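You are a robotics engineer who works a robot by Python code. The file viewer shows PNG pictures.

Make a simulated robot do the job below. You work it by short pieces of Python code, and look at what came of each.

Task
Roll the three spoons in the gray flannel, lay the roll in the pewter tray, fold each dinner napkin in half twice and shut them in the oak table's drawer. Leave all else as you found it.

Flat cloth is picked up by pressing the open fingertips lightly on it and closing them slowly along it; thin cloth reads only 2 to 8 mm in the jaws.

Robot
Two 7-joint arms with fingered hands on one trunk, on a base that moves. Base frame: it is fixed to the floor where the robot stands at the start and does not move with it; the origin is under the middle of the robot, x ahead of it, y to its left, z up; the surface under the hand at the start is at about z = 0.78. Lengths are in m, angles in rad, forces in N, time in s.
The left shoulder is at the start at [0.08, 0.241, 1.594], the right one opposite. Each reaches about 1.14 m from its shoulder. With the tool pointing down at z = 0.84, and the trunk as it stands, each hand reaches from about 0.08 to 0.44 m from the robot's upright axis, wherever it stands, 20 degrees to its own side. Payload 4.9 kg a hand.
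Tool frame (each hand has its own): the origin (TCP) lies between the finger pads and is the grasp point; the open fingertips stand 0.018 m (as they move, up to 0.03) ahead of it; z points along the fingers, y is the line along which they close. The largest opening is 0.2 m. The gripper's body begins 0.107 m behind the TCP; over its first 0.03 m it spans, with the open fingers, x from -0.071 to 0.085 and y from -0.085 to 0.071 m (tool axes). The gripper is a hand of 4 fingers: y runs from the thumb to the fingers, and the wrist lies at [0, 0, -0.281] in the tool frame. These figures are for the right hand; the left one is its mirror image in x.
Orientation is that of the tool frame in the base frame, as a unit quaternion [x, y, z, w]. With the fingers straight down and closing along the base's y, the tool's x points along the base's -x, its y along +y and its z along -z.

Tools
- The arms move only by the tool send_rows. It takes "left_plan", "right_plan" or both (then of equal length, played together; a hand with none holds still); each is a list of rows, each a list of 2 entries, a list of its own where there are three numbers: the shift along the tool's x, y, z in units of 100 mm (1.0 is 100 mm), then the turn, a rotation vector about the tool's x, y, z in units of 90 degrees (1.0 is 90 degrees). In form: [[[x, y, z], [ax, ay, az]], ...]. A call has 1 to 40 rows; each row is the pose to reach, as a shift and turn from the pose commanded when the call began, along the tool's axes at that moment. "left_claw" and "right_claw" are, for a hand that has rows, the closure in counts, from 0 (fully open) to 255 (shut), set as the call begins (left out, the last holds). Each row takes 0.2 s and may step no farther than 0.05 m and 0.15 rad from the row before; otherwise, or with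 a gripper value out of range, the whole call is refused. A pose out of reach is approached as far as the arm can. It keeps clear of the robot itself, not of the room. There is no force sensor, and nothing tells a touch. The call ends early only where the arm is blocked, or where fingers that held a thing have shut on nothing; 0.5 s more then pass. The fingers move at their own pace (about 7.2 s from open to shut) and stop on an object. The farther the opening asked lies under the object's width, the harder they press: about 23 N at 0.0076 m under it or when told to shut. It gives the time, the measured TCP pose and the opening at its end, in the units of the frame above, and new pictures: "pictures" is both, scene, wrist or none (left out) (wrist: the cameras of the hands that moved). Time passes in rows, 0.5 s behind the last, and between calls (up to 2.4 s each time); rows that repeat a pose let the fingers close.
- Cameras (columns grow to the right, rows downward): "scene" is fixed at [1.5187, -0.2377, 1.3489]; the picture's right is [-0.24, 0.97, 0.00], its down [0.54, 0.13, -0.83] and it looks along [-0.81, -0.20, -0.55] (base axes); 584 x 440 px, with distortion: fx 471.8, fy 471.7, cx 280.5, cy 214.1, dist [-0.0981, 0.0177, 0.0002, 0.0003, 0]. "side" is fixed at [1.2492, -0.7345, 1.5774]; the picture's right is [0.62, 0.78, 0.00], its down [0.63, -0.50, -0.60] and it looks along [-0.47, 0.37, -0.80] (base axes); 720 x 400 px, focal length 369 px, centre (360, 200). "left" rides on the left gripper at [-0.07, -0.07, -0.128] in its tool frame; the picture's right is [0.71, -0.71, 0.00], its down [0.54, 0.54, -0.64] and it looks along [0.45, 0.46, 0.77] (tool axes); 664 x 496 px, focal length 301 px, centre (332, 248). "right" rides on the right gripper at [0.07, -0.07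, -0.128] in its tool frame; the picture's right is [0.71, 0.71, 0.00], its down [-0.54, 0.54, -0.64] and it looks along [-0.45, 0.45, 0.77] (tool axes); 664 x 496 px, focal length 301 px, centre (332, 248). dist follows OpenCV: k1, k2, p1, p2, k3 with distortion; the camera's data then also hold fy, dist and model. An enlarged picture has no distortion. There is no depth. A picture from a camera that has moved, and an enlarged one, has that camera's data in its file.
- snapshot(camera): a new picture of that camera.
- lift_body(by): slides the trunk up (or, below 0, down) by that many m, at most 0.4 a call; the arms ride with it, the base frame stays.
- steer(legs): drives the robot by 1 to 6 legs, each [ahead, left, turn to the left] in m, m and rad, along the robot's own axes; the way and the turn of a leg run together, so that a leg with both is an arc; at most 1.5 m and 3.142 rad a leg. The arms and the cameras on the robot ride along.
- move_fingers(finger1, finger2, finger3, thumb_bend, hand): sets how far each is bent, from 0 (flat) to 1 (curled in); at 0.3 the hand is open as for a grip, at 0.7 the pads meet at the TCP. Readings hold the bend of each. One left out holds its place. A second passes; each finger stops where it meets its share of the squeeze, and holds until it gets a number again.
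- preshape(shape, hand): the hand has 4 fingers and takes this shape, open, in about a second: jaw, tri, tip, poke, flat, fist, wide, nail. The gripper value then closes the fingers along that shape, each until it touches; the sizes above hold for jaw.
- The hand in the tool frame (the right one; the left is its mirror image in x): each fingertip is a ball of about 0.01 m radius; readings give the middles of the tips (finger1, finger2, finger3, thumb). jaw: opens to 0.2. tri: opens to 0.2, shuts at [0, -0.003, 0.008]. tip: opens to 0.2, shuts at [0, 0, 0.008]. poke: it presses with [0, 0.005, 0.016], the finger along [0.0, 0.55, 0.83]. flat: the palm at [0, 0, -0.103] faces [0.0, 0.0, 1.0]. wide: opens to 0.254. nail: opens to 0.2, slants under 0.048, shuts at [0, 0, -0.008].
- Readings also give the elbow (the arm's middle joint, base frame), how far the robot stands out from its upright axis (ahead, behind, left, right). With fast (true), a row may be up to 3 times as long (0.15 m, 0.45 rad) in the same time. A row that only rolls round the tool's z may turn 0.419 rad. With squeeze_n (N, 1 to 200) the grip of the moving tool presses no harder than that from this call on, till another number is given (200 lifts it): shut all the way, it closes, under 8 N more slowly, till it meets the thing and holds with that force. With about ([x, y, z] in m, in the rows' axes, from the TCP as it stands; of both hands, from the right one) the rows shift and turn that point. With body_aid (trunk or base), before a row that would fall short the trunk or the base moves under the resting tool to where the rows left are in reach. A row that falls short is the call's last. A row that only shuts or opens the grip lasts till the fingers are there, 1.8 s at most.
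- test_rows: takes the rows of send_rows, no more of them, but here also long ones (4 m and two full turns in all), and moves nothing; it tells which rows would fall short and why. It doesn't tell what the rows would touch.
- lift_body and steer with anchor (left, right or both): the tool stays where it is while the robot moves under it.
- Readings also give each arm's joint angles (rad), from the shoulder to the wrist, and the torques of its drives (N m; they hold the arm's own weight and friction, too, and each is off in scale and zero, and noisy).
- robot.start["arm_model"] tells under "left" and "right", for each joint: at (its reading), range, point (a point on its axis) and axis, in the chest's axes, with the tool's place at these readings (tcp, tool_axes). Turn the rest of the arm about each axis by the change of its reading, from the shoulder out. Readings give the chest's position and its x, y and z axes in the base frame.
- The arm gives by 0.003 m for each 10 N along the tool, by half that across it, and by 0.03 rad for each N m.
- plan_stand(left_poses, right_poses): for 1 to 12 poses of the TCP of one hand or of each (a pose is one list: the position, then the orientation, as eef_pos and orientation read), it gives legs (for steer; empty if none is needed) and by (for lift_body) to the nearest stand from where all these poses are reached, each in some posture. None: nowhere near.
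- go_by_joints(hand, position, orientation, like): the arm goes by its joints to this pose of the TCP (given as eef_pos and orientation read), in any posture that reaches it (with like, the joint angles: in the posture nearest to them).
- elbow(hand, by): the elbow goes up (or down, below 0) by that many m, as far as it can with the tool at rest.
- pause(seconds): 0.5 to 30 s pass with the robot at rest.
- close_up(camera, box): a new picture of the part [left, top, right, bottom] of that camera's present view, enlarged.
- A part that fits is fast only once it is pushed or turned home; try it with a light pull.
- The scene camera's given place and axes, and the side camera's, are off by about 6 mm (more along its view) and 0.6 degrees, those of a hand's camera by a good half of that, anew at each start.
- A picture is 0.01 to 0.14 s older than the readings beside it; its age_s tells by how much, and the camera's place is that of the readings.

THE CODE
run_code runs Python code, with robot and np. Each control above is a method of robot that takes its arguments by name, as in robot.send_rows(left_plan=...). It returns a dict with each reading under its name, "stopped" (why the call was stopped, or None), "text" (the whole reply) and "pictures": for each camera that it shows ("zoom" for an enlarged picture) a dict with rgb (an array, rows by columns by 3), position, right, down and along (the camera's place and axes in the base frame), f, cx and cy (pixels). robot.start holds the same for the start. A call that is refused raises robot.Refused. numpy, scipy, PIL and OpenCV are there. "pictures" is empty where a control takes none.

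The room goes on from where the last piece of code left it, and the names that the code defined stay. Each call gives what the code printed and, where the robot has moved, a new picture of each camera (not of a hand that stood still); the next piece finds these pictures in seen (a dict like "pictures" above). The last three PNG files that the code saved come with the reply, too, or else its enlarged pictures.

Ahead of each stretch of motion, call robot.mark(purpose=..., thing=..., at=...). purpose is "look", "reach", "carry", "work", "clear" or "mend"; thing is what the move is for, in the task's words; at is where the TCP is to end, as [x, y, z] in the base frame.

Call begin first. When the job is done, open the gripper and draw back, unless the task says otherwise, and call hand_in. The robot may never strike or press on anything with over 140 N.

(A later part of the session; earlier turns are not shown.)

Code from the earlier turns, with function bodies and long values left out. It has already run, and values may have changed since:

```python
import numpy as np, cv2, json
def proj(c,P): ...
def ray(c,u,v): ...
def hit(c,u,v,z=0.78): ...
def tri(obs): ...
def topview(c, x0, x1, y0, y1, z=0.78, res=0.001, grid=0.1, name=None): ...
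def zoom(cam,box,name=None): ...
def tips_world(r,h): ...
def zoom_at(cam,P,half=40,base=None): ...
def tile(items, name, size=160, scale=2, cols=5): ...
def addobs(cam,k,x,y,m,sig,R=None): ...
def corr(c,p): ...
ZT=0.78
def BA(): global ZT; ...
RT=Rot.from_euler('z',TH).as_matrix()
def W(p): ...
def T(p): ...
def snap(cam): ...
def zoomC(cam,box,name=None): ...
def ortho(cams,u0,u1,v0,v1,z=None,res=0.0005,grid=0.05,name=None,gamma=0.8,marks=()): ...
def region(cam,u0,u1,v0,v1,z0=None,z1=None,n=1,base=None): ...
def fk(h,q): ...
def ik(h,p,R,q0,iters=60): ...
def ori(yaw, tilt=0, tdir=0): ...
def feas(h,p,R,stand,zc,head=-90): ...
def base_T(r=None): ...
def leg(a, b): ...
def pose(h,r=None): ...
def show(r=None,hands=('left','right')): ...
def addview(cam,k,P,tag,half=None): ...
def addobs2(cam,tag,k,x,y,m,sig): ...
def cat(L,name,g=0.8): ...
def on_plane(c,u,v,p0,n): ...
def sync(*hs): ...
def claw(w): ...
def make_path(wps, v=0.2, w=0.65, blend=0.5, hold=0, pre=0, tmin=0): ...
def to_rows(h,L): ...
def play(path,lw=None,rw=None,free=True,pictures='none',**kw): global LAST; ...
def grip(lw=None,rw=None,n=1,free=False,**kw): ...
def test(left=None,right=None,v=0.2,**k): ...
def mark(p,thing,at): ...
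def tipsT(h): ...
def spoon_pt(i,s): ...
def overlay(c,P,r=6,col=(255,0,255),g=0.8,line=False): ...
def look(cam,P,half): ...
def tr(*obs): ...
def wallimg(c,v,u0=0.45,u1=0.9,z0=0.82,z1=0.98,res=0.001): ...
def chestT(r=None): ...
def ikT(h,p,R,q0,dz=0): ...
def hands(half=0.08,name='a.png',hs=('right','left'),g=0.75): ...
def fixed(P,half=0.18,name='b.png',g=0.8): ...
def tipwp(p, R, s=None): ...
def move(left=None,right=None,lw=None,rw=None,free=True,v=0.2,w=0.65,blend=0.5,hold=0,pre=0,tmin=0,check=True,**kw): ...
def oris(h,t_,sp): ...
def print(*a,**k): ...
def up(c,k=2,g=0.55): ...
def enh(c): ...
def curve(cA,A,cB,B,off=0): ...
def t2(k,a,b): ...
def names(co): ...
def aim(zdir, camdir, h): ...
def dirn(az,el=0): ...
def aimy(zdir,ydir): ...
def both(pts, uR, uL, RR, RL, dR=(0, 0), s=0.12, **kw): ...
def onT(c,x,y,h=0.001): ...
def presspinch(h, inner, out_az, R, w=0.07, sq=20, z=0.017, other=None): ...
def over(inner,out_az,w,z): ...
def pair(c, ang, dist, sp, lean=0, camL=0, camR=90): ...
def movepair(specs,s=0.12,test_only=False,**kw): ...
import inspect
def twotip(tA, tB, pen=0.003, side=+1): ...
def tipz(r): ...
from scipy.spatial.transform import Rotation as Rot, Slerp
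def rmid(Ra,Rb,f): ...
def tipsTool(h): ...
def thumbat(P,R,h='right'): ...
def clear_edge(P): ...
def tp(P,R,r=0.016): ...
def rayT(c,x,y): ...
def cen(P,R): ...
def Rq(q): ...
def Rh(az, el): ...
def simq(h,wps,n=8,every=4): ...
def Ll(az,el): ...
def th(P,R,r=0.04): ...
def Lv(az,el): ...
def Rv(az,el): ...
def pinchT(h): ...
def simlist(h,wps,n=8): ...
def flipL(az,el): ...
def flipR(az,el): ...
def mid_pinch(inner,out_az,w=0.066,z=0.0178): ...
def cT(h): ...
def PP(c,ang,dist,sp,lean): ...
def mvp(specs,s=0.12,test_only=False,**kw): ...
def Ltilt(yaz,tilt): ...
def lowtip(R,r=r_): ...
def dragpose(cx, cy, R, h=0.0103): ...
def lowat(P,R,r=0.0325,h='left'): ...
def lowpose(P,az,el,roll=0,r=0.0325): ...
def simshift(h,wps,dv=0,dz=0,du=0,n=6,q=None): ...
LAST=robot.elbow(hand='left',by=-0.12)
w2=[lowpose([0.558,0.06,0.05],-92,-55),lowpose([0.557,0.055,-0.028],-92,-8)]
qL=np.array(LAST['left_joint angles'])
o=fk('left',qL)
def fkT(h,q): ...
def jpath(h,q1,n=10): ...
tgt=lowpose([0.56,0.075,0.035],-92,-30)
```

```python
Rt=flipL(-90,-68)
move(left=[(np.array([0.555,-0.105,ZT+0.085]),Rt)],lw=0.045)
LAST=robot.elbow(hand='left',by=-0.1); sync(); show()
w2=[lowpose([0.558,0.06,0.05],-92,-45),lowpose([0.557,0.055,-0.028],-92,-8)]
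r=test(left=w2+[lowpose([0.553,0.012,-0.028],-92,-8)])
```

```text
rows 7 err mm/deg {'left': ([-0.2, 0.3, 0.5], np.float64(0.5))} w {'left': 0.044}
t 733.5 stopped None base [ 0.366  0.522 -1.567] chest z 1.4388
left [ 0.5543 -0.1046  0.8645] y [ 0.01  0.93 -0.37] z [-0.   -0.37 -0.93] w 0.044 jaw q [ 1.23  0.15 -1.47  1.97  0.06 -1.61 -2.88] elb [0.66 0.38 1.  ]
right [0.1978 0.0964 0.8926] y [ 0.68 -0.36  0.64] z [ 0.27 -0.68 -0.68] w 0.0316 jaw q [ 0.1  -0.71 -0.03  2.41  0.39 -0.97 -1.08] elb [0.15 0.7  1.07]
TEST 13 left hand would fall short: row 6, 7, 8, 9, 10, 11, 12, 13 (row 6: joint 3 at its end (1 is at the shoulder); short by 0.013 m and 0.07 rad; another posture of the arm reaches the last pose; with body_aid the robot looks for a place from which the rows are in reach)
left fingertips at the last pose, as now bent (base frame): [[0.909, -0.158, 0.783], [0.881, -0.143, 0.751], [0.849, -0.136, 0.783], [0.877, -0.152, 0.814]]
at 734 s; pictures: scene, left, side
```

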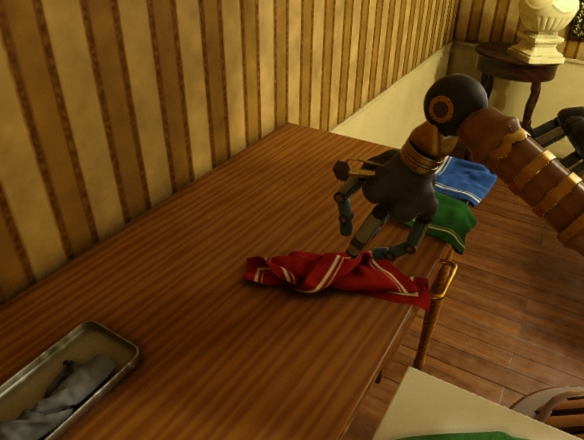

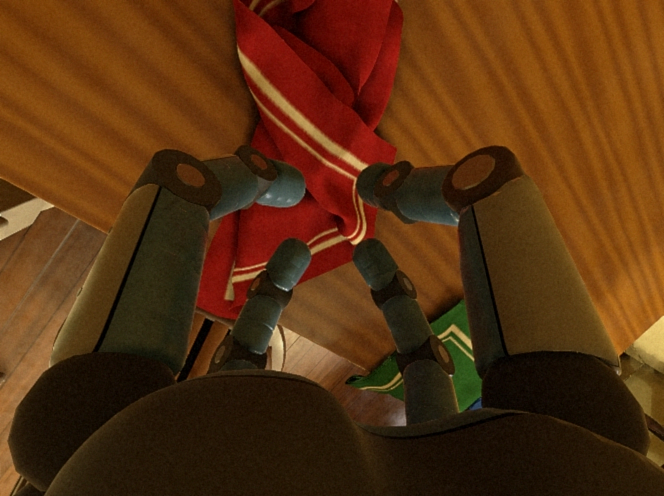

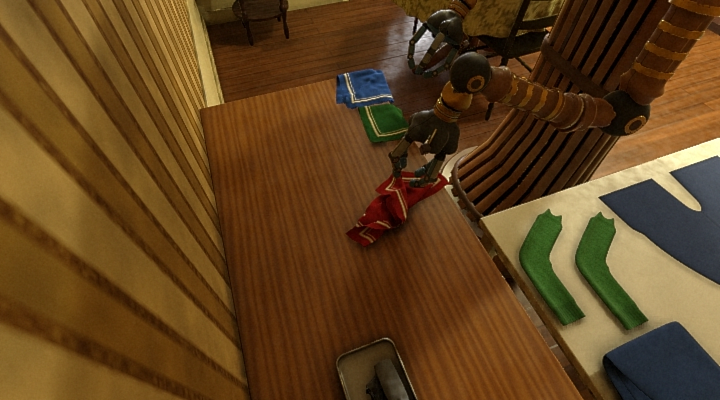

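```python
for tgt in (lowpose([0.56,0.03,0.08],-92,-55),lowpose([0.56,0.06,0.06],-92,-40)):
    for seed in ([0.0,-0.4,-0.2,2.1,0,-1.0,-2.4],[0.3,-0.3,-0.4,2.1,0,-1.0,-2.6]):
        q,e,el=ikT('left',tgt[0],tgt[1],np.array(seed)); print(np.round(q,2),e,np.round(el,2)); jpath('left',q,5)
```

```text
[-0.4  -0.37  0.18  2.29 -0.06 -1.34 -2.93] 4.930737608742037e-05 [0.66 0.56 1.01]
0.0 [ 0.555 -0.101  0.087] z [-0.   -0.38 -0.93] elb [0.66 0.38 1.  ]
0.2 [ 0.494 -0.111  0.125] z [-0.1  -0.47 -0.88] elb [0.62 0.39 0.99]
0.4 [ 0.461 -0.091  0.134] z [-0.16 -0.51 -0.84] elb [0.59 0.43 0.99]
0.6 [ 0.461 -0.053  0.122] z [-0.16 -0.52 -0.84] elb [0.58 0.48 0.99]
0.8 [ 0.496 -0.014  0.105] z [-0.11 -0.54 -0.84] elb [0.61 0.52 1.  ]
1.0 [0.559 0.008 0.105] z [-0.02 -0.57 -0.82] elb [0.66 0.56 1.01]
[-0.35 -0.37  0.14  2.29 -0.06 -1.33 -2.95] 0.0002374806574981989 [0.66 0.56 1.01]
0.0 [ 0.555 -0.101  0.087] z [-0.   -0.38 -0.93] elb [0.66 0.38 1.  ]
0.2 [ 0.496 -0.111  0.125] z [-0.1  -0.47 -0.88] elb [0.62 0.39 0.99]
0.4 [ 0.464 -0.092  0.134] z [-0.16 -0.51 -0.84] elb [0.59 0.43 0.99]
0.6 [ 0.464 -0.056  0.123] z [-0.16 -0.53 -0.83] elb [0.58 0.47 0.99]
0.8 [ 0.497 -0.017  0.107] z [-0.11 -0.54 -0.83] elb [0.6  0.52 1.  ]
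1.0 [0.559 0.008 0.105] z [-0.02 -0.57 -0.82] elb [0.66 0.56 1.01]
[-0.19 -0.61 -0.02  2.28 -0.18 -0.81 -2.92] 0.0003045367086277562 [0.65 0.67 1.05]
0.0 [ 0.555 -0.101  0.087] z [-0.   -0.38 -0.93] elb [0.66 0.38 1.  ]
0.2 [ 0.476 -0.121  0.127] z [-0.13 -0.53 -0.83] elb [0.6  0.41 0.99]
0.4 [ 0.437 -0.101  0.135] z [-0.19 -0.62 -0.76] elb [0.56 0.46 0.99]
0.6 [ 0.439 -0.055  0.117] z [-0.17 -0.67 -0.72] elb [0.55 0.53 1.  ]
0.8 [0.482 0.001 0.093] z [-0.11 -0.71 -0.69] elb [0.58 0.61 1.02]
1.0 [0.56  0.045 0.09 ] z [-0.03 -0.77 -0.64] elb [0.65 0.67 1.05]
[-0.36 -0.62  0.07  2.28 -0.24 -0.84 -2.78] 0.00042831622593708944 [0.69 0.66 1.05]
0.0 [ 0.555 -0.101  0.087] z [-0.   -0.38 -0.93] elb [0.66 0.38 1.  ]
0.2 [ 0.469 -0.118  0.126] z [-0.13 -0.53 -0.84] elb [0.6  0.41 0.99]
0.4 [ 0.426 -0.092  0.13 ] z [-0.19 -0.61 -0.77] elb [0.56 0.46 0.99]
0.6 [ 0.428 -0.041  0.108] z [-0.17 -0.66 -0.74] elb [0.56 0.54 1.  ]
0.8 [0.478 0.014 0.084] z [-0.1  -0.7  -0.71] elb [0.61 0.61 1.02]
1.0 [0.559 0.045 0.09 ] z [-0.03 -0.76 -0.64] elb [0.69 0.66 1.05]
at 734 s; pictures: none, as the robot has not moved
```

```python
def thpose(P,az,el,r=0.0325):
    R=aimy(dirn(az,el),[0,0,1]); return th(P,R,r),R
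tgt=thpose([0.56,0.075,0.05],-92,-10)
for seed in ([-0.1,-0.7,0.0,2.0,0,0.3,0.2],[-0.3,-0.7,0.1,2.0,-0.6,0.3,0.6]):
    q,e,el=ikT('left',tgt[0],tgt[1],np.array(seed)); print(np.round(q,2),e,np.round(el,2)); jpath('left',q,10)
    q2,e,el=ikT('left',*thpose([0.553,0.012,-0.028],-92,-8),q); print(np.round(q2,2),e,np.round(el,2))
```

```text
[ 0.06 -0.77 -0.1   1.99 -0.1   0.17  0.02] 0.00043873613654521243 [0.59 0.73 1.09]
0.0 [ 0.555 -0.101  0.087] z [-0.   -0.38 -0.93] elb [0.66 0.38 1.  ]
0.1 [ 0.506 -0.134  0.106] z [-0.1  -0.52 -0.85] elb [0.62 0.39 0.99]
0.2 [ 0.469 -0.153  0.121] z [-0.17 -0.63 -0.76] elb [0.59 0.41 0.99]
0.3 [ 0.444 -0.159  0.129] z [-0.21 -0.72 -0.66] elb [0.56 0.44 0.99]
0.4 [ 0.431 -0.152  0.129] z [-0.21 -0.79 -0.57] elb [0.54 0.48 1.  ]
0.5 [ 0.43  -0.134  0.122] z [-0.19 -0.85 -0.5 ] elb [0.52 0.52 1.  ]
0.6 [ 0.439 -0.105  0.11 ] z [-0.15 -0.89 -0.43] elb [0.51 0.56 1.01]
0.7 [ 0.458 -0.066  0.096] z [-0.11 -0.92 -0.37] elb [0.52 0.6  1.03]
0.8 [ 0.485 -0.021  0.084] z [-0.07 -0.95 -0.31] elb [0.53 0.65 1.04]
0.9 [0.52  0.028 0.079] z [-0.04 -0.97 -0.25] elb [0.55 0.69 1.07]
1.0 [0.56  0.077 0.084] z [-0.04 -0.98 -0.17] elb [0.59 0.73 1.09]
[ 0.12 -0.56 -0.14  1.68 -0.09  0.3   0.01] 0.00044354976381574763 [0.58 0.65 1.04]
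[ 0.17 -0.78 -0.12  1.99 -0.55  0.19  0.44] 0.00014669150767458123 [0.55 0.73 1.09]
0.0 [ 0.555 -0.101  0.087] z [-0.   -0.38 -0.93] elb [0.66 0.38 1.  ]
0.1 [ 0.523 -0.138  0.107] z [-0.05 -0.53 -0.85] elb [0.62 0.4  0.99]
0.2 [ 0.502 -0.16   0.121] z [-0.08 -0.65 -0.76] elb [0.59 0.41 0.99]
0.3 [ 0.492 -0.168  0.129] z [-0.07 -0.74 -0.66] elb [0.56 0.44 0.99]
0.4 [ 0.489 -0.162  0.128] z [-0.04 -0.81 -0.58] elb [0.53 0.47 1.  ]
0.5 [ 0.494 -0.144  0.122] z [-0.01 -0.87 -0.5 ] elb [0.51 0.51 1.  ]
0.6 [ 0.503 -0.114  0.111] z [ 0.03 -0.9  -0.43] elb [0.5  0.55 1.02]
0.7 [ 0.515 -0.075  0.1  ] z [ 0.06 -0.93 -0.36] elb [0.5  0.6  1.03]
0.8 [ 0.529 -0.028  0.09 ] z [ 0.06 -0.95 -0.29] elb [0.51 0.64 1.05]
0.9 [0.545 0.023 0.084] z [ 0.03 -0.97 -0.23] elb [0.53 0.69 1.07]
1.0 [0.56  0.077 0.083] z [-0.03 -0.98 -0.17] elb [0.55 0.73 1.09]
[ 0.32 -0.58 -0.2   1.68 -0.54  0.34  0.37] 8.446933029082523e-05 [0.53 0.64 1.04]
at 734 s; pictures: none, as the robot has not moved
```

```python
tgt=thpose([0.56,0.04,0.08],-92,-52)
q,e,el=ikT('left',tgt[0],tgt[1],np.array([-0.5,-0.42,0.25,2.29,-0.1,-1.25,0.25])); print(np.round(q,2),e,np.round(el,2)); jpath('left',q,5)
def gbj(h,p,R,like):
    global LAST
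    LAST=robot.go_by_joints(hand=h,position=W(p).tolist(),orientation=Rot.from_matrix(RT@R).as_quat().tolist(),like=[float(x) for x in like]); sync()
print(np.round(RT.T@Rq(LAST['left_orientation'])-pose('left')[1],3))
try:
    gbj('left',tgt[0],tgt[1],q); show()
    w2=[thpose([0.557,0.06,0.0],-92,-25),thpose([0.557,0.052,-0.028],-92,-8)]
    r=test(left=w2+[thpose([0.553,0.012,-0.028],-92,-8)])
except robot.Refused as ex: print('refused',ex)
```

```text
[-0.5  -0.44  0.22  2.32 -0.08 -1.25  0.29] 0.000441605090051119 [0.69 0.58 1.02]
0.0 [ 0.555 -0.101  0.087] z [-0.   -0.38 -0.93] elb [0.66 0.38 1.  ]
0.2 [ 0.483 -0.11   0.126] z [-0.12 -0.48 -0.87] elb [0.61 0.4  0.99]
0.4 [ 0.444 -0.084  0.133] z [-0.18 -0.52 -0.83] elb [0.58 0.44 0.99]
0.6 [ 0.446 -0.039  0.117] z [-0.18 -0.54 -0.82] elb [0.58 0.5  0.99]
0.8 [0.488 0.003 0.099] z [-0.12 -0.56 -0.82] elb [0.62 0.55 1.  ]
1.0 [0.559 0.019 0.106] z [-0.02 -0.61 -0.79] elb [0.69 0.58 1.02]
[[0. 0. 0.]
 [0. 0. 0.]
 [0. 0. 0.]]
t 739.8 stopped None base [ 0.366  0.522 -1.567] chest z 1.4385
left [0.5595 0.0194 0.8856] y [-0.03 -0.79  0.61] z [-0.02 -0.61 -0.79] w 0.044 jaw q [-0.46 -0.44  0.2   2.33 -0.09 -1.25  0.27] elb [0.68 0.58 1.02]
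right [0.1982 0.0968 0.8929] y [ 0.68 -0.36  0.64] z [ 0.27 -0.68 -0.68] w 0.0316 jaw q [ 0.1  -0.71 -0.03  2.41  0.39 -0.97 -1.08] elb [0.15 0.7  1.07]
TEST 10 every row is in reach
left fingertips at the last pose, as now bent (base frame): [[0.849, -0.136, 0.783], [0.877, -0.151, 0.815], [0.909, -0.158, 0.783], [0.88, -0.144, 0.752]]
at 740 s; pictures: scene, left, side
```

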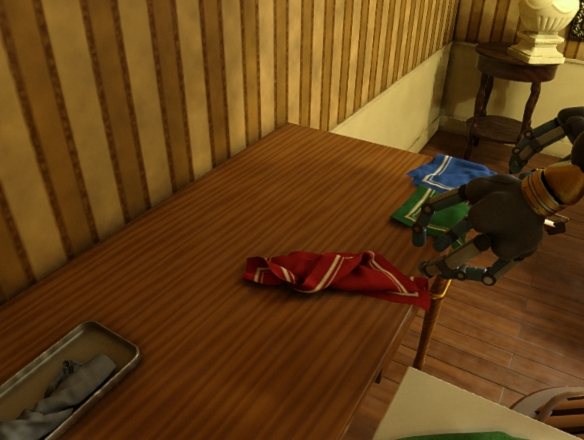

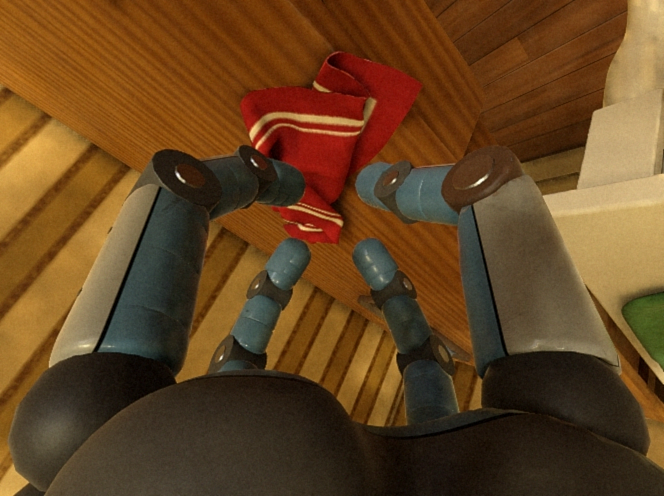

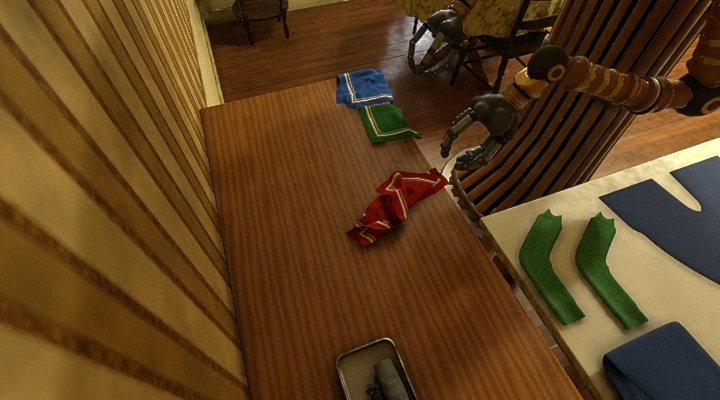

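```python
cl=look('left',[0.55,0.01,ZT],0.06); d1=look('scene',[0.55,0.005,ZT],0.06); d2=look('side',[0.55,0.005,ZT],0.07)
cat([d1['rgb'],d2['rgb']],'a.png',0.55); cat([cl['rgb']],'b.png',0.5)
ortho([cl,d2],0.48,0.62,-0.06,0.06,z=ZT+0.001,res=0.0002,name='c.png',gamma=0.6)
```

```text
a.png [(443, 584), (400, 720)]
b.png [(496, 664)]
at 740 s; pictures: a.png, b.png, c.png
```

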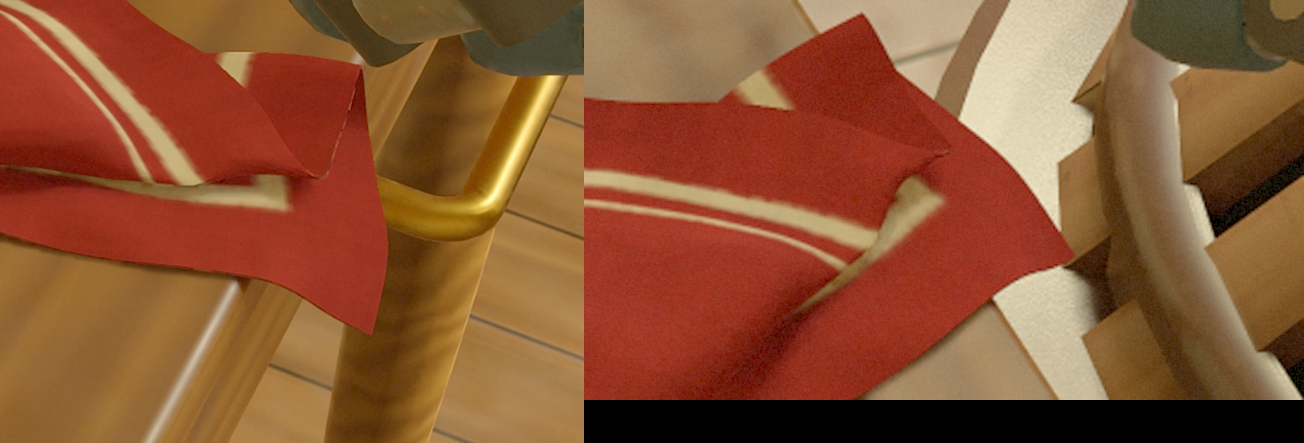

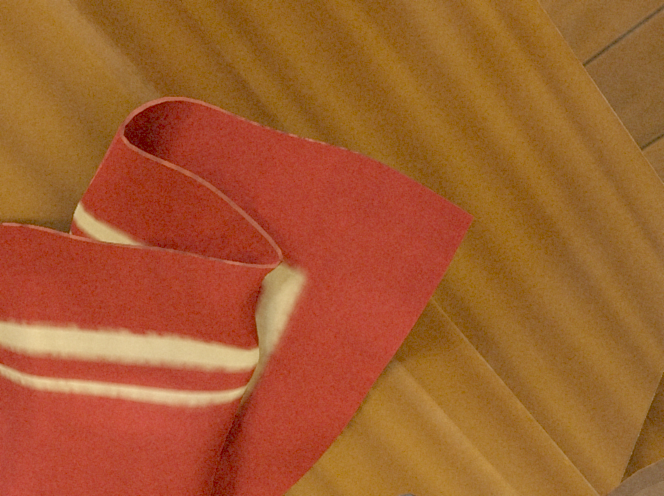

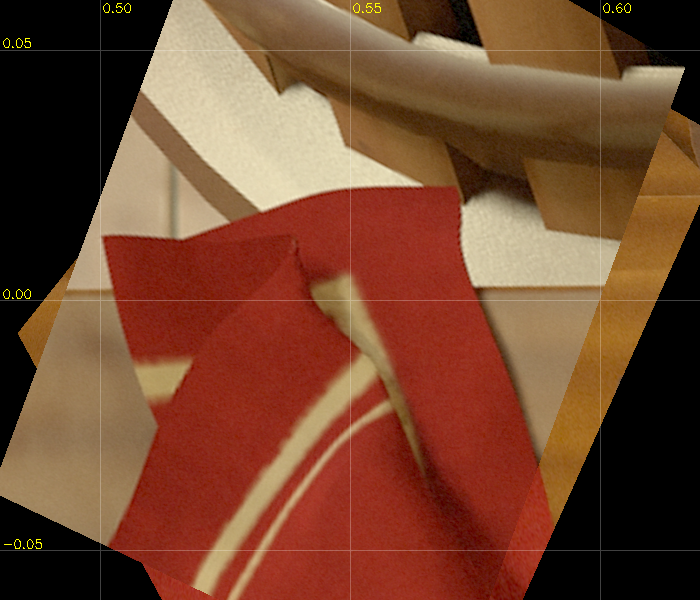

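```python
tr((d1,322,177),(d2,948-584,152),(cl,281,262)); tr((d1,373,335),(d2,1074-584,260),(cl,474,217)); tr((d1,362,66),(d2,863-584,13))
Rl3=aimy(dirn(-90,-3),[0,0,1])
rr=0.015
w2=[thpose([0.558,0.062,0.02],-91,-28,rr),(th([0.558,0.055,-0.026],Rl3,rr),Rl3,0.1),(th([0.558,0.0125,-0.025],Rl3,rr),Rl3,0.04),(th([0.558,0.012,-0.013],Rl3,rr),Rl3,0.03)]
r=test(left=w2)
if 'every row' in r['text']:
    mark('reach','red dinner napkin',w2[-1][0])
    LAST=robot.move_fingers(hand='left',thumb_bend=0.68,finger2=0.59,finger1=0.43,finger3=0.43); sync()
    move(left=w2,free=False,blend=0.3)
    show(); print(np.round(tipsT('left')-[0,0,ZT],4))
    cl=look('left',[0.557,0.012,ZT],0.06); d1=look('scene',[0.555,0.01,ZT],0.06); d2=look('side',[0.555,0.01,ZT],0.07)
    cat([d1['rgb'],d2['rgb']],'a.png',0.55); cat([cl['rgb']],'b.png',0.5)
```

```text
[0.5438 0.0082 0.0084] err 0.6
[ 0.5638  0.0288 -0.0106] err 0.7
[0.5098 0.0059 0.0135] err 0.1
TEST 17 every row is in reach
left fingertips at the last pose, as now bent (base frame): [[0.855, -0.135, 0.781], [0.885, -0.147, 0.813], [0.915, -0.155, 0.781], [0.885, -0.144, 0.749]]
rows 16 err mm/deg {'left': ([-1.0, 4.6, -1.7], np.float64(0.4))} w {'left': 0.0648}
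t 746.2 stopped None base [ 0.366  0.523 -1.567] chest z 1.4385
left [0.557  0.0239 0.7799] y [ 0.   -0.06  1.  ] z [ 0.   -1.   -0.06] w 0.0648 fingers q [ 0.17 -0.56 -0.17  1.6  -0.05  0.46 -0.04] elb [0.57 0.64 1.04]
right [0.1979 0.0978 0.8933] y [ 0.68 -0.36  0.64] z [ 0.27 -0.68 -0.68] w 0.0316 jaw q [ 0.1  -0.71 -0.03  2.41  0.39 -0.97 -1.08] elb [0.15 0.7  1.07]
[[ 0.4787  0.0147  0.0023]
 [ 0.5569  0.0134  0.0381]
 [ 0.634   0.0142  0.0027]
 [ 0.557   0.0165 -0.0146]]
a.png [(443, 584), (400, 720)]
b.png [(496, 664)]
at 746 s; pictures: scene, left, side, a.png, b.png
```

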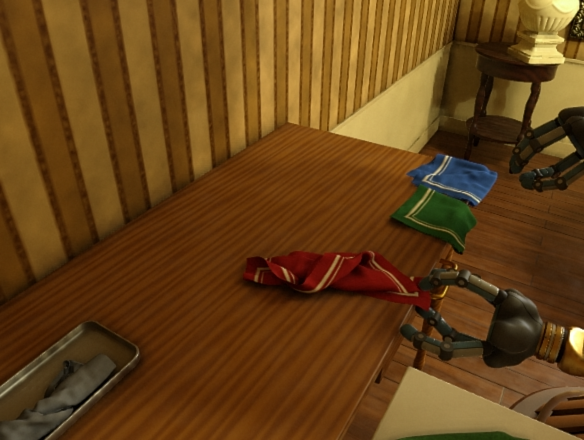

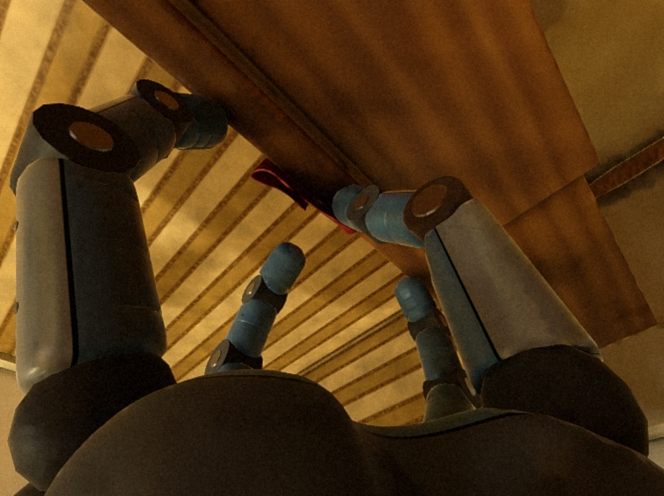

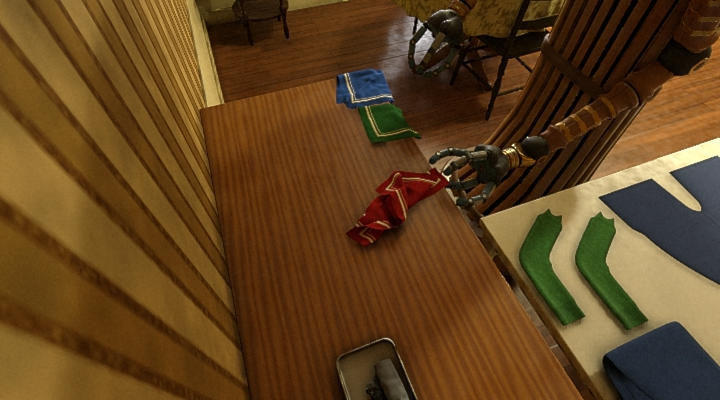

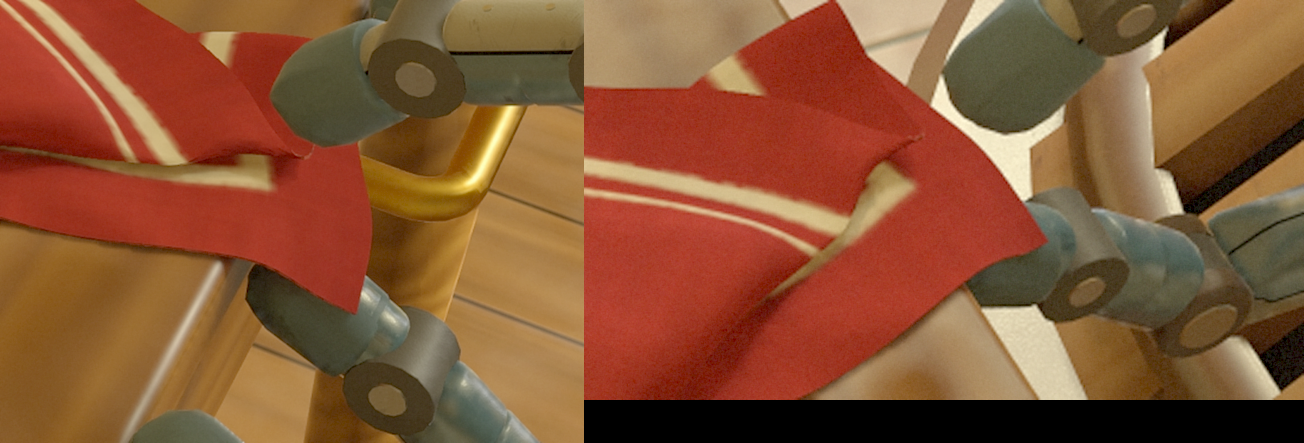

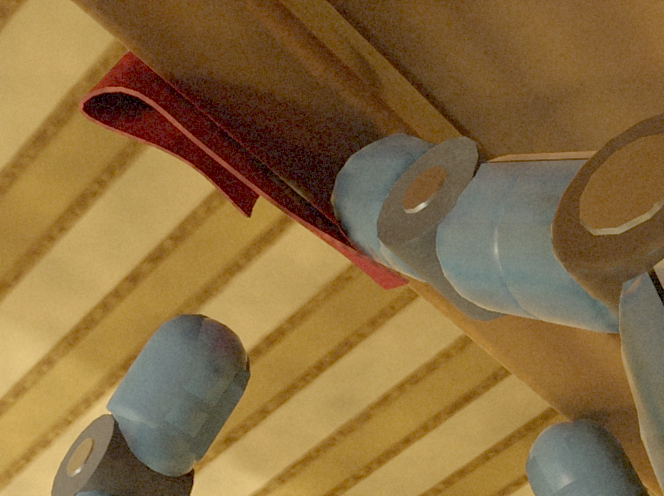

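```python
mark('work','red dinner napkin',th([0.557,0.016,-0.013],Rl3,rr))
move(left=[(th([0.557,0.0155,-0.0125],Rl3,rr),Rl3,0.03)],free=False)
LAST=robot.move_fingers(hand='left',thumb_bend=0.71,finger2=0.725,finger1=0.5,finger3=0.5); sync()
LAST=robot.pause(seconds=1.4); sync()
print(np.round(tipsTool('left'),4)); print(np.round(tipsT('left')-[0,0,ZT],4))
cl=look('left',[0.557,0.012,ZT],0.05); d1=look('scene',[0.555,0.01,ZT],0.06); d2=look('side',[0.555,0.01,ZT],0.07)
cat([d1['rgb'],d2['rgb']],'a.png',0.55); cat([cl['rgb']],'b.png',0.5)
```

```text
rows 4 err mm/deg {'left': ([-0.4, 0.0, 0.2], np.float64(0.1))} w {'left': 0.0629}
[[-0.0605  0.0001  0.0082]
 [-0.      0.0137  0.0093]
 [ 0.0646  0.0022  0.0073]
 [-0.     -0.0053  0.0039]]
[[ 0.496   0.0148  0.003 ]
 [ 0.5565  0.0129  0.0164]
 [ 0.6211  0.0154  0.0049]
 [ 0.5565  0.0193 -0.0023]]
a.png [(443, 584), (400, 720)]
b.png [(496, 664)]
at 751 s; pictures: scene, left, side, a.png, b.png
```

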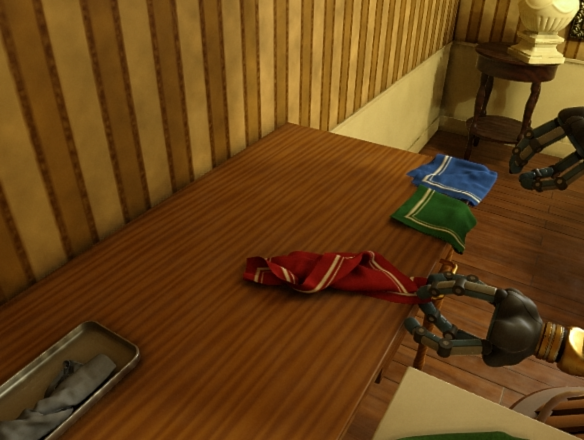

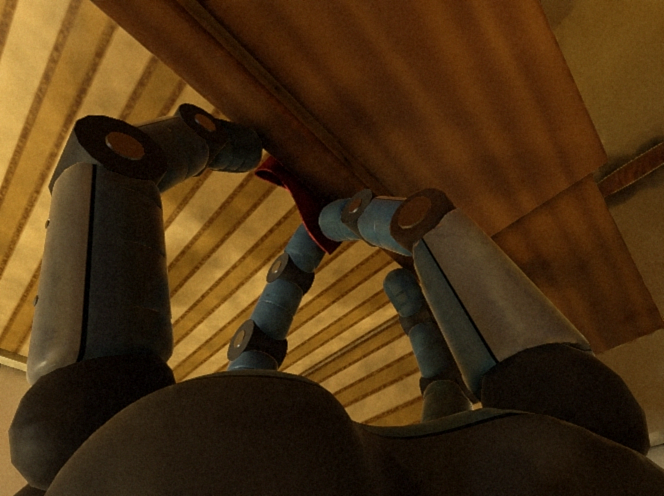

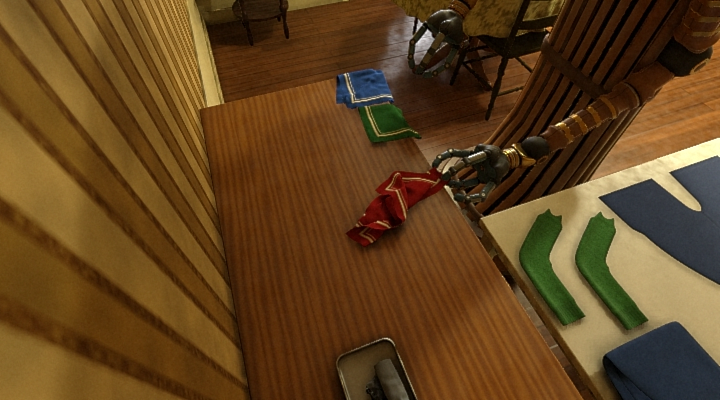

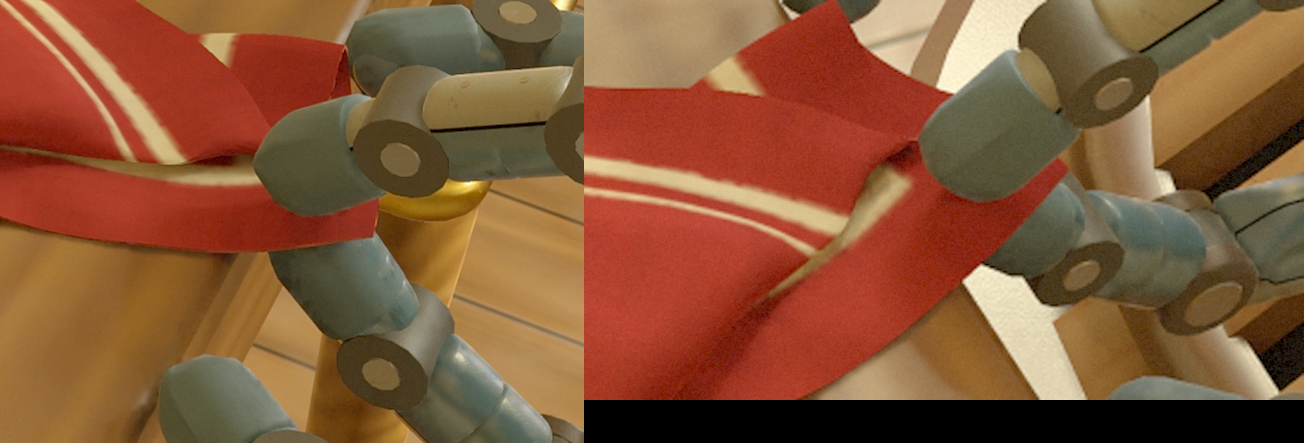

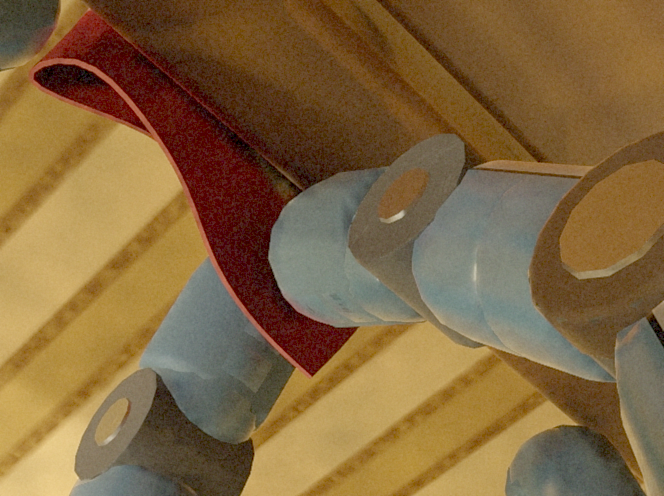

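```python
def Lh(az,el): return aimy(dirn(az,el),dirn(az,el+90))
wps=[(cen([0.557,0.016,0.04],Lh(-90,-10)),Lh(-90,-10),0.06),(cen([0.555,-0.03,0.13],Lh(-92,-32)),Lh(-92,-32)),(cen([0.545,-0.11,0.26],Lh(-98,-50)),Lh(-98,-50)),(cen([0.53,-0.18,0.385],Lh(-105,-58)),Lh(-105,-58))]
r=test(left=wps); Q,e=simlist('left',wps,4); print(np.round(Q[3::4],2),e)
if 'every row' in r['text']:
    mark('carry','red dinner napkin',wps[-1][0])
    move(left=wps,v=0.10,blend=1.0)
    show(); print(np.round(tipsTool('left'),4))
    c1=look('scene',[0.53,-0.18,ZT+0.19],0.28); c2=look('side',[0.53,-0.18,ZT+0.19],0.36)
    cat([c1['rgb'],c2['rgb']],'a.png',0.6)
    c3=look('left',pose('left')[0]+pose('left')[1][:,2]*0.02,0.07); c4=snap('right')
    cat([c3['rgb'],c4['rgb']],'b.png',0.55)
```

```text
TEST 17 every row is in reach
left fingertips at the last pose, as now bent (base frame): [[0.749, -0.284, 1.164], [0.792, -0.328, 1.171], [0.852, -0.354, 1.166], [0.803, -0.312, 1.165]]
[[ 0.16 -0.63 -0.17  1.83 -0.06  0.18 -0.04]
 [ 0.16 -0.51 -0.21  2.25 -0.07 -0.74 -0.04]
 [ 0.16  0.04 -0.27  2.33  0.03 -1.67 -0.02]
 [ 0.55  0.64 -0.77  2.15  0.48 -1.98  0.32]] 0.0001319025118624603
rows 29 err mm/deg {'left': ([0.5, 0.5, -0.4], np.float64(0.3))} w {'left': 0.045}
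t 757.8 stopped None base [ 0.366  0.522 -1.567] chest z 1.4388
left [ 0.5316 -0.1754  1.1706] y [-0.21 -0.82  0.53] z [-0.14 -0.51 -0.85] w 0.045 fingers q [ 0.49  0.6  -0.7   2.17  0.44 -2.01  0.27] elb [0.72 0.19 1.09]
right [0.1982 0.0963 0.8927] y [ 0.68 -0.36  0.64] z [ 0.27 -0.68 -0.68] w 0.0316 jaw q [ 0.1  -0.71 -0.03  2.41  0.39 -0.97 -1.08] elb [0.15 0.7  1.07]
[[-0.0605  0.0001  0.0082]
 [-0.      0.0137  0.0093]
 [ 0.0646  0.0022  0.0073]
 [ 0.     -0.0053  0.0039]]
a.png [(443, 584), (400, 720)]
b.png [(496, 664), (496, 664)]
at 759 s; pictures: scene, left, side, a.png, b.png
```

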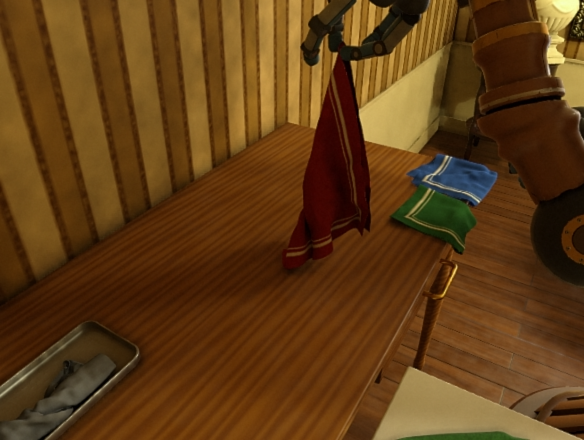

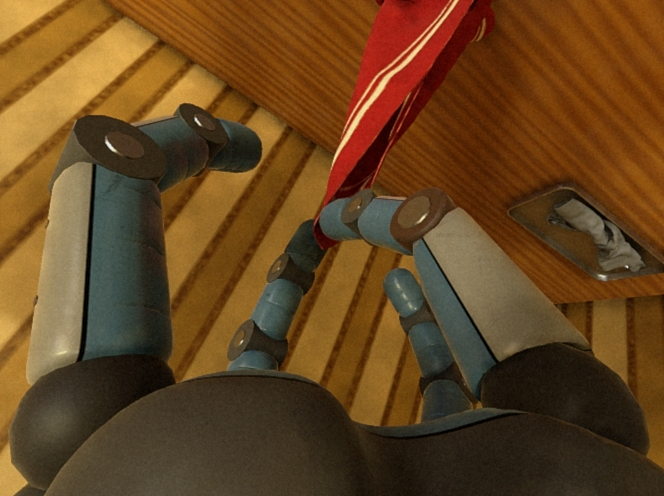

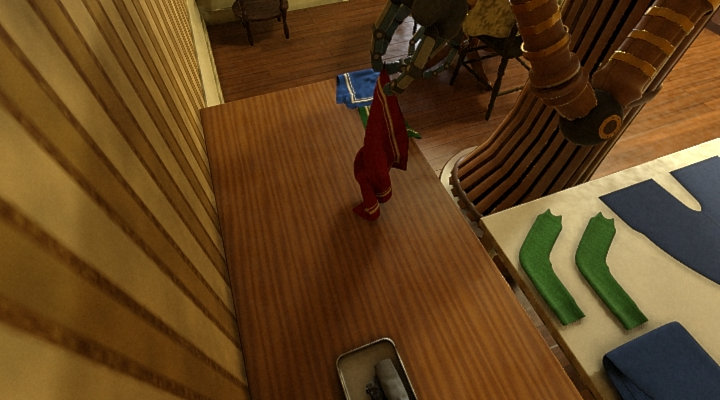

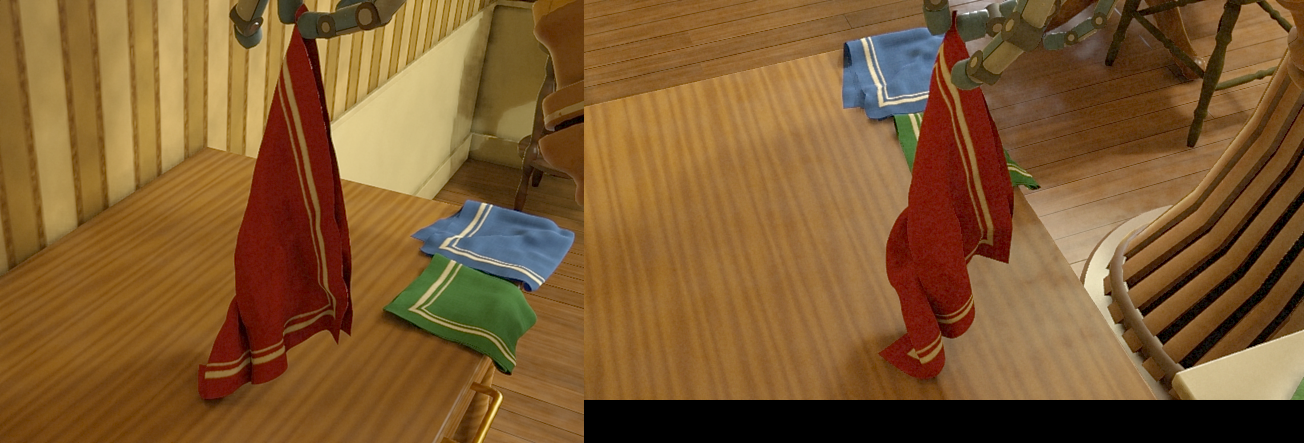

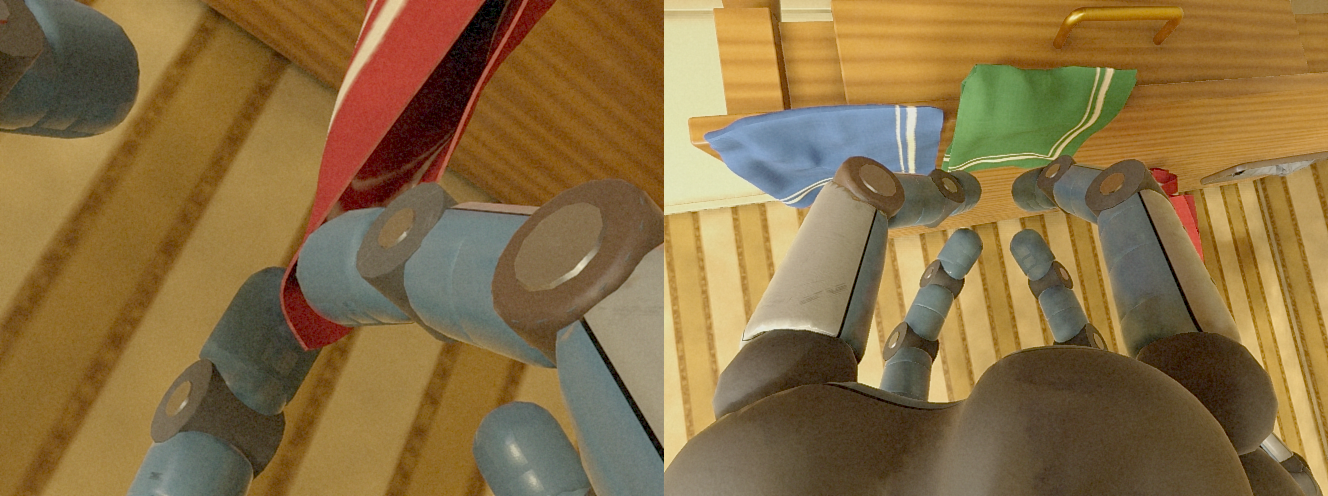

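```python
def Ru(az,el): return aimy(dirn(az,el),[0,1,0]) if False else None
pR,RR_=pose('right')
RL1=Lh(-112,-48)
lw_=[(cen([0.53,-0.18,0.46],Lh(-108,-52)),Lh(-108,-52)),(cen([0.53,-0.18,0.535],RL1),RL1)]
def Rup(az,el): return aimy(dirn(az,el),dirn(az,el+90))
Rr2=Rup(-55,20)
rw_=[(np.array([0.27,0.06,ZT+0.17]),rmid(RR_,Rr2,0.5)),(np.array([0.38,-0.01,ZT+0.215]),Rr2)]
r=test(left=lw_,right=rw_)
Q,e=simlist('left',lw_,4); print(np.round(Q[3::4],2),e)
Q,e=simlist('right',rw_,8); print(np.round(Q[3::4],2),e)
```

```text
TEST 12 every row is in reach
left fingertips at the last pose, as now bent (base frame): [[0.752, -0.279, 1.314], [0.791, -0.326, 1.323], [0.846, -0.36, 1.317], [0.802, -0.313, 1.314]]
right fingertips at the last pose, as now bent (base frame): [[0.738, -0.109, 0.997], [0.71, -0.108, 1.021], [0.688, -0.124, 0.997], [0.715, -0.125, 0.972]]
[[ 0.57  0.75 -0.75  2.22  0.6  -1.98  0.36]
 [ 0.57  0.88 -0.68  2.22  0.76 -1.98  0.39]] 0.0004997034852200792
[[ 0.01 -0.72  0.04  2.33  0.76 -0.75 -1.2 ]
 [-0.16 -0.7   0.08  2.22  1.27 -0.5  -1.49]
 [-0.08 -0.58 -0.05  2.03  1.9  -0.51 -2.04]
 [ 0.16 -0.45 -0.31  1.8   2.31 -0.71 -2.4 ]] 0.0004511437878105915
at 759 s; pictures: scene, side
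```

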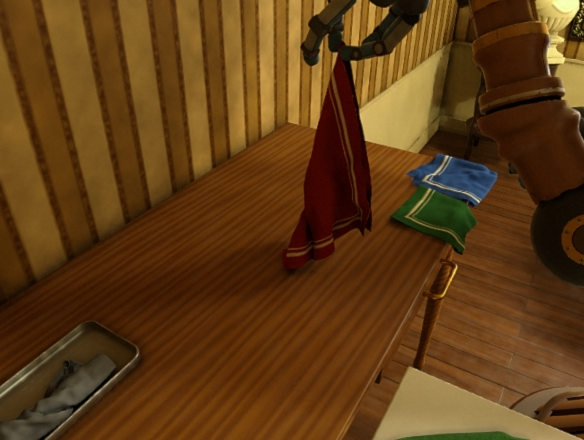

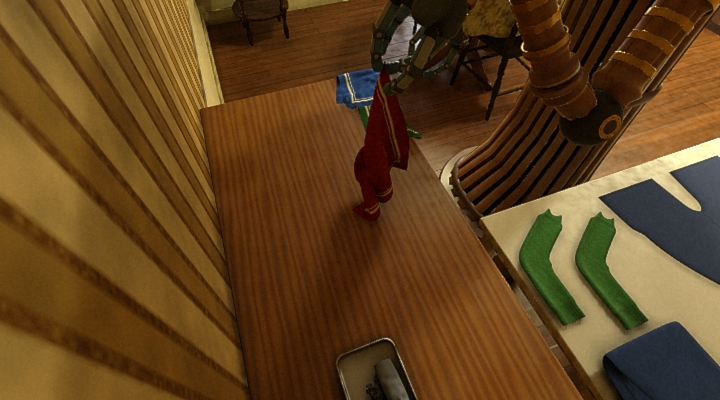

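```python
move(left=lw_,v=0.08,blend=1.0)
show()
```

```text
rows 15 err mm/deg {'left': ([0.3, 0.1, 0.4], np.float64(0.2))} w {'left': 0.045}
t 762.5 stopped None base [ 0.366  0.522 -1.567] chest z 1.4379
left [ 0.5323 -0.1749  1.3205] y [-0.28 -0.69  0.67] z [-0.25 -0.62 -0.74] w 0.045 fingers q [ 0.72  1.   -0.86  2.24  0.88 -1.86  0.53] elb [0.84 0.13 1.22]
right [0.1986 0.0963 0.8927] y [ 0.68 -0.36  0.64] z [ 0.27 -0.68 -0.68] w 0.0316 jaw q [ 0.1  -0.72 -0.03  2.41  0.39 -0.97 -1.08] elb [0.15 0.7  1.07]
at 763 s; pictures: scene, left, side
```

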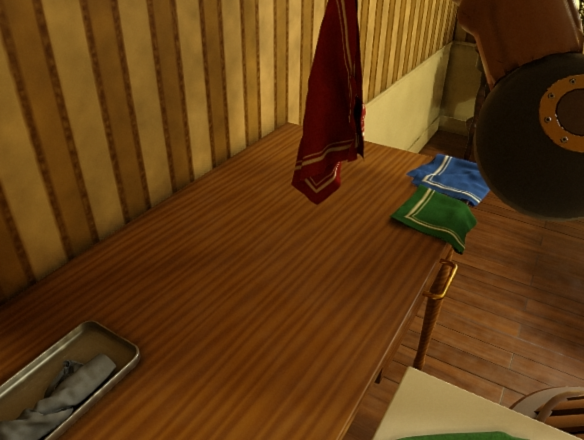

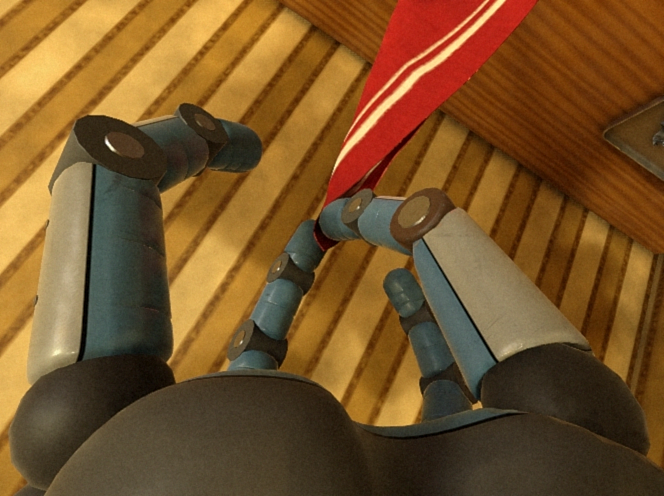

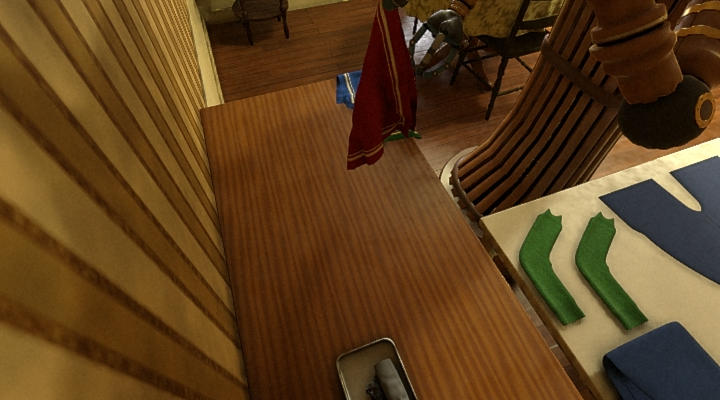

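```python
P_=[0.53,-0.17,ZT+0.22]
c1=look('scene',P_,0.18); c2=look('side',P_,0.24)
cat([c1['rgb'],c2['rgb']],'a.png',0.55)
c3=snap('left'); cat([c3['rgb']],'b.png',0.55)
```

```text
a.png [(443, 584), (400, 720)]
b.png [(496, 664)]
at 763 s; pictures: a.png, b.png
```

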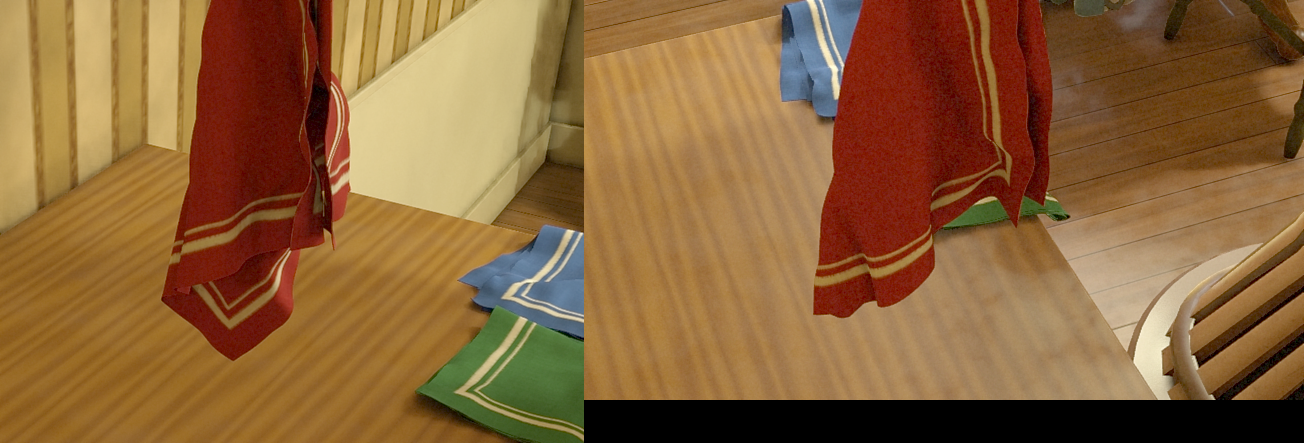

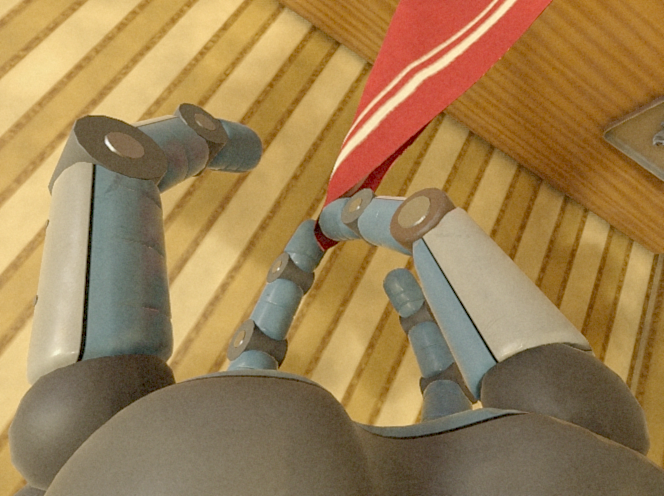

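```python
P_=[0.57,-0.145,ZT+0.235]
c1=look('scene',P_,0.07); c2=look('side',P_,0.085)
cat([c1['rgb'],c2['rgb']],'a.png',0.45)
d1=look('scene',[0.55,-0.16,ZT+0.36],0.1); d2=look('side',[0.54,-0.16,ZT+0.42],0.14)
cat([d1['rgb'],d2['rgb']],'b.png',0.45)
```

```text
a.png [(443, 584), (400, 720)]
b.png [(443, 584), (400, 720)]
at 763 s; pictures: a.png, b.png
```

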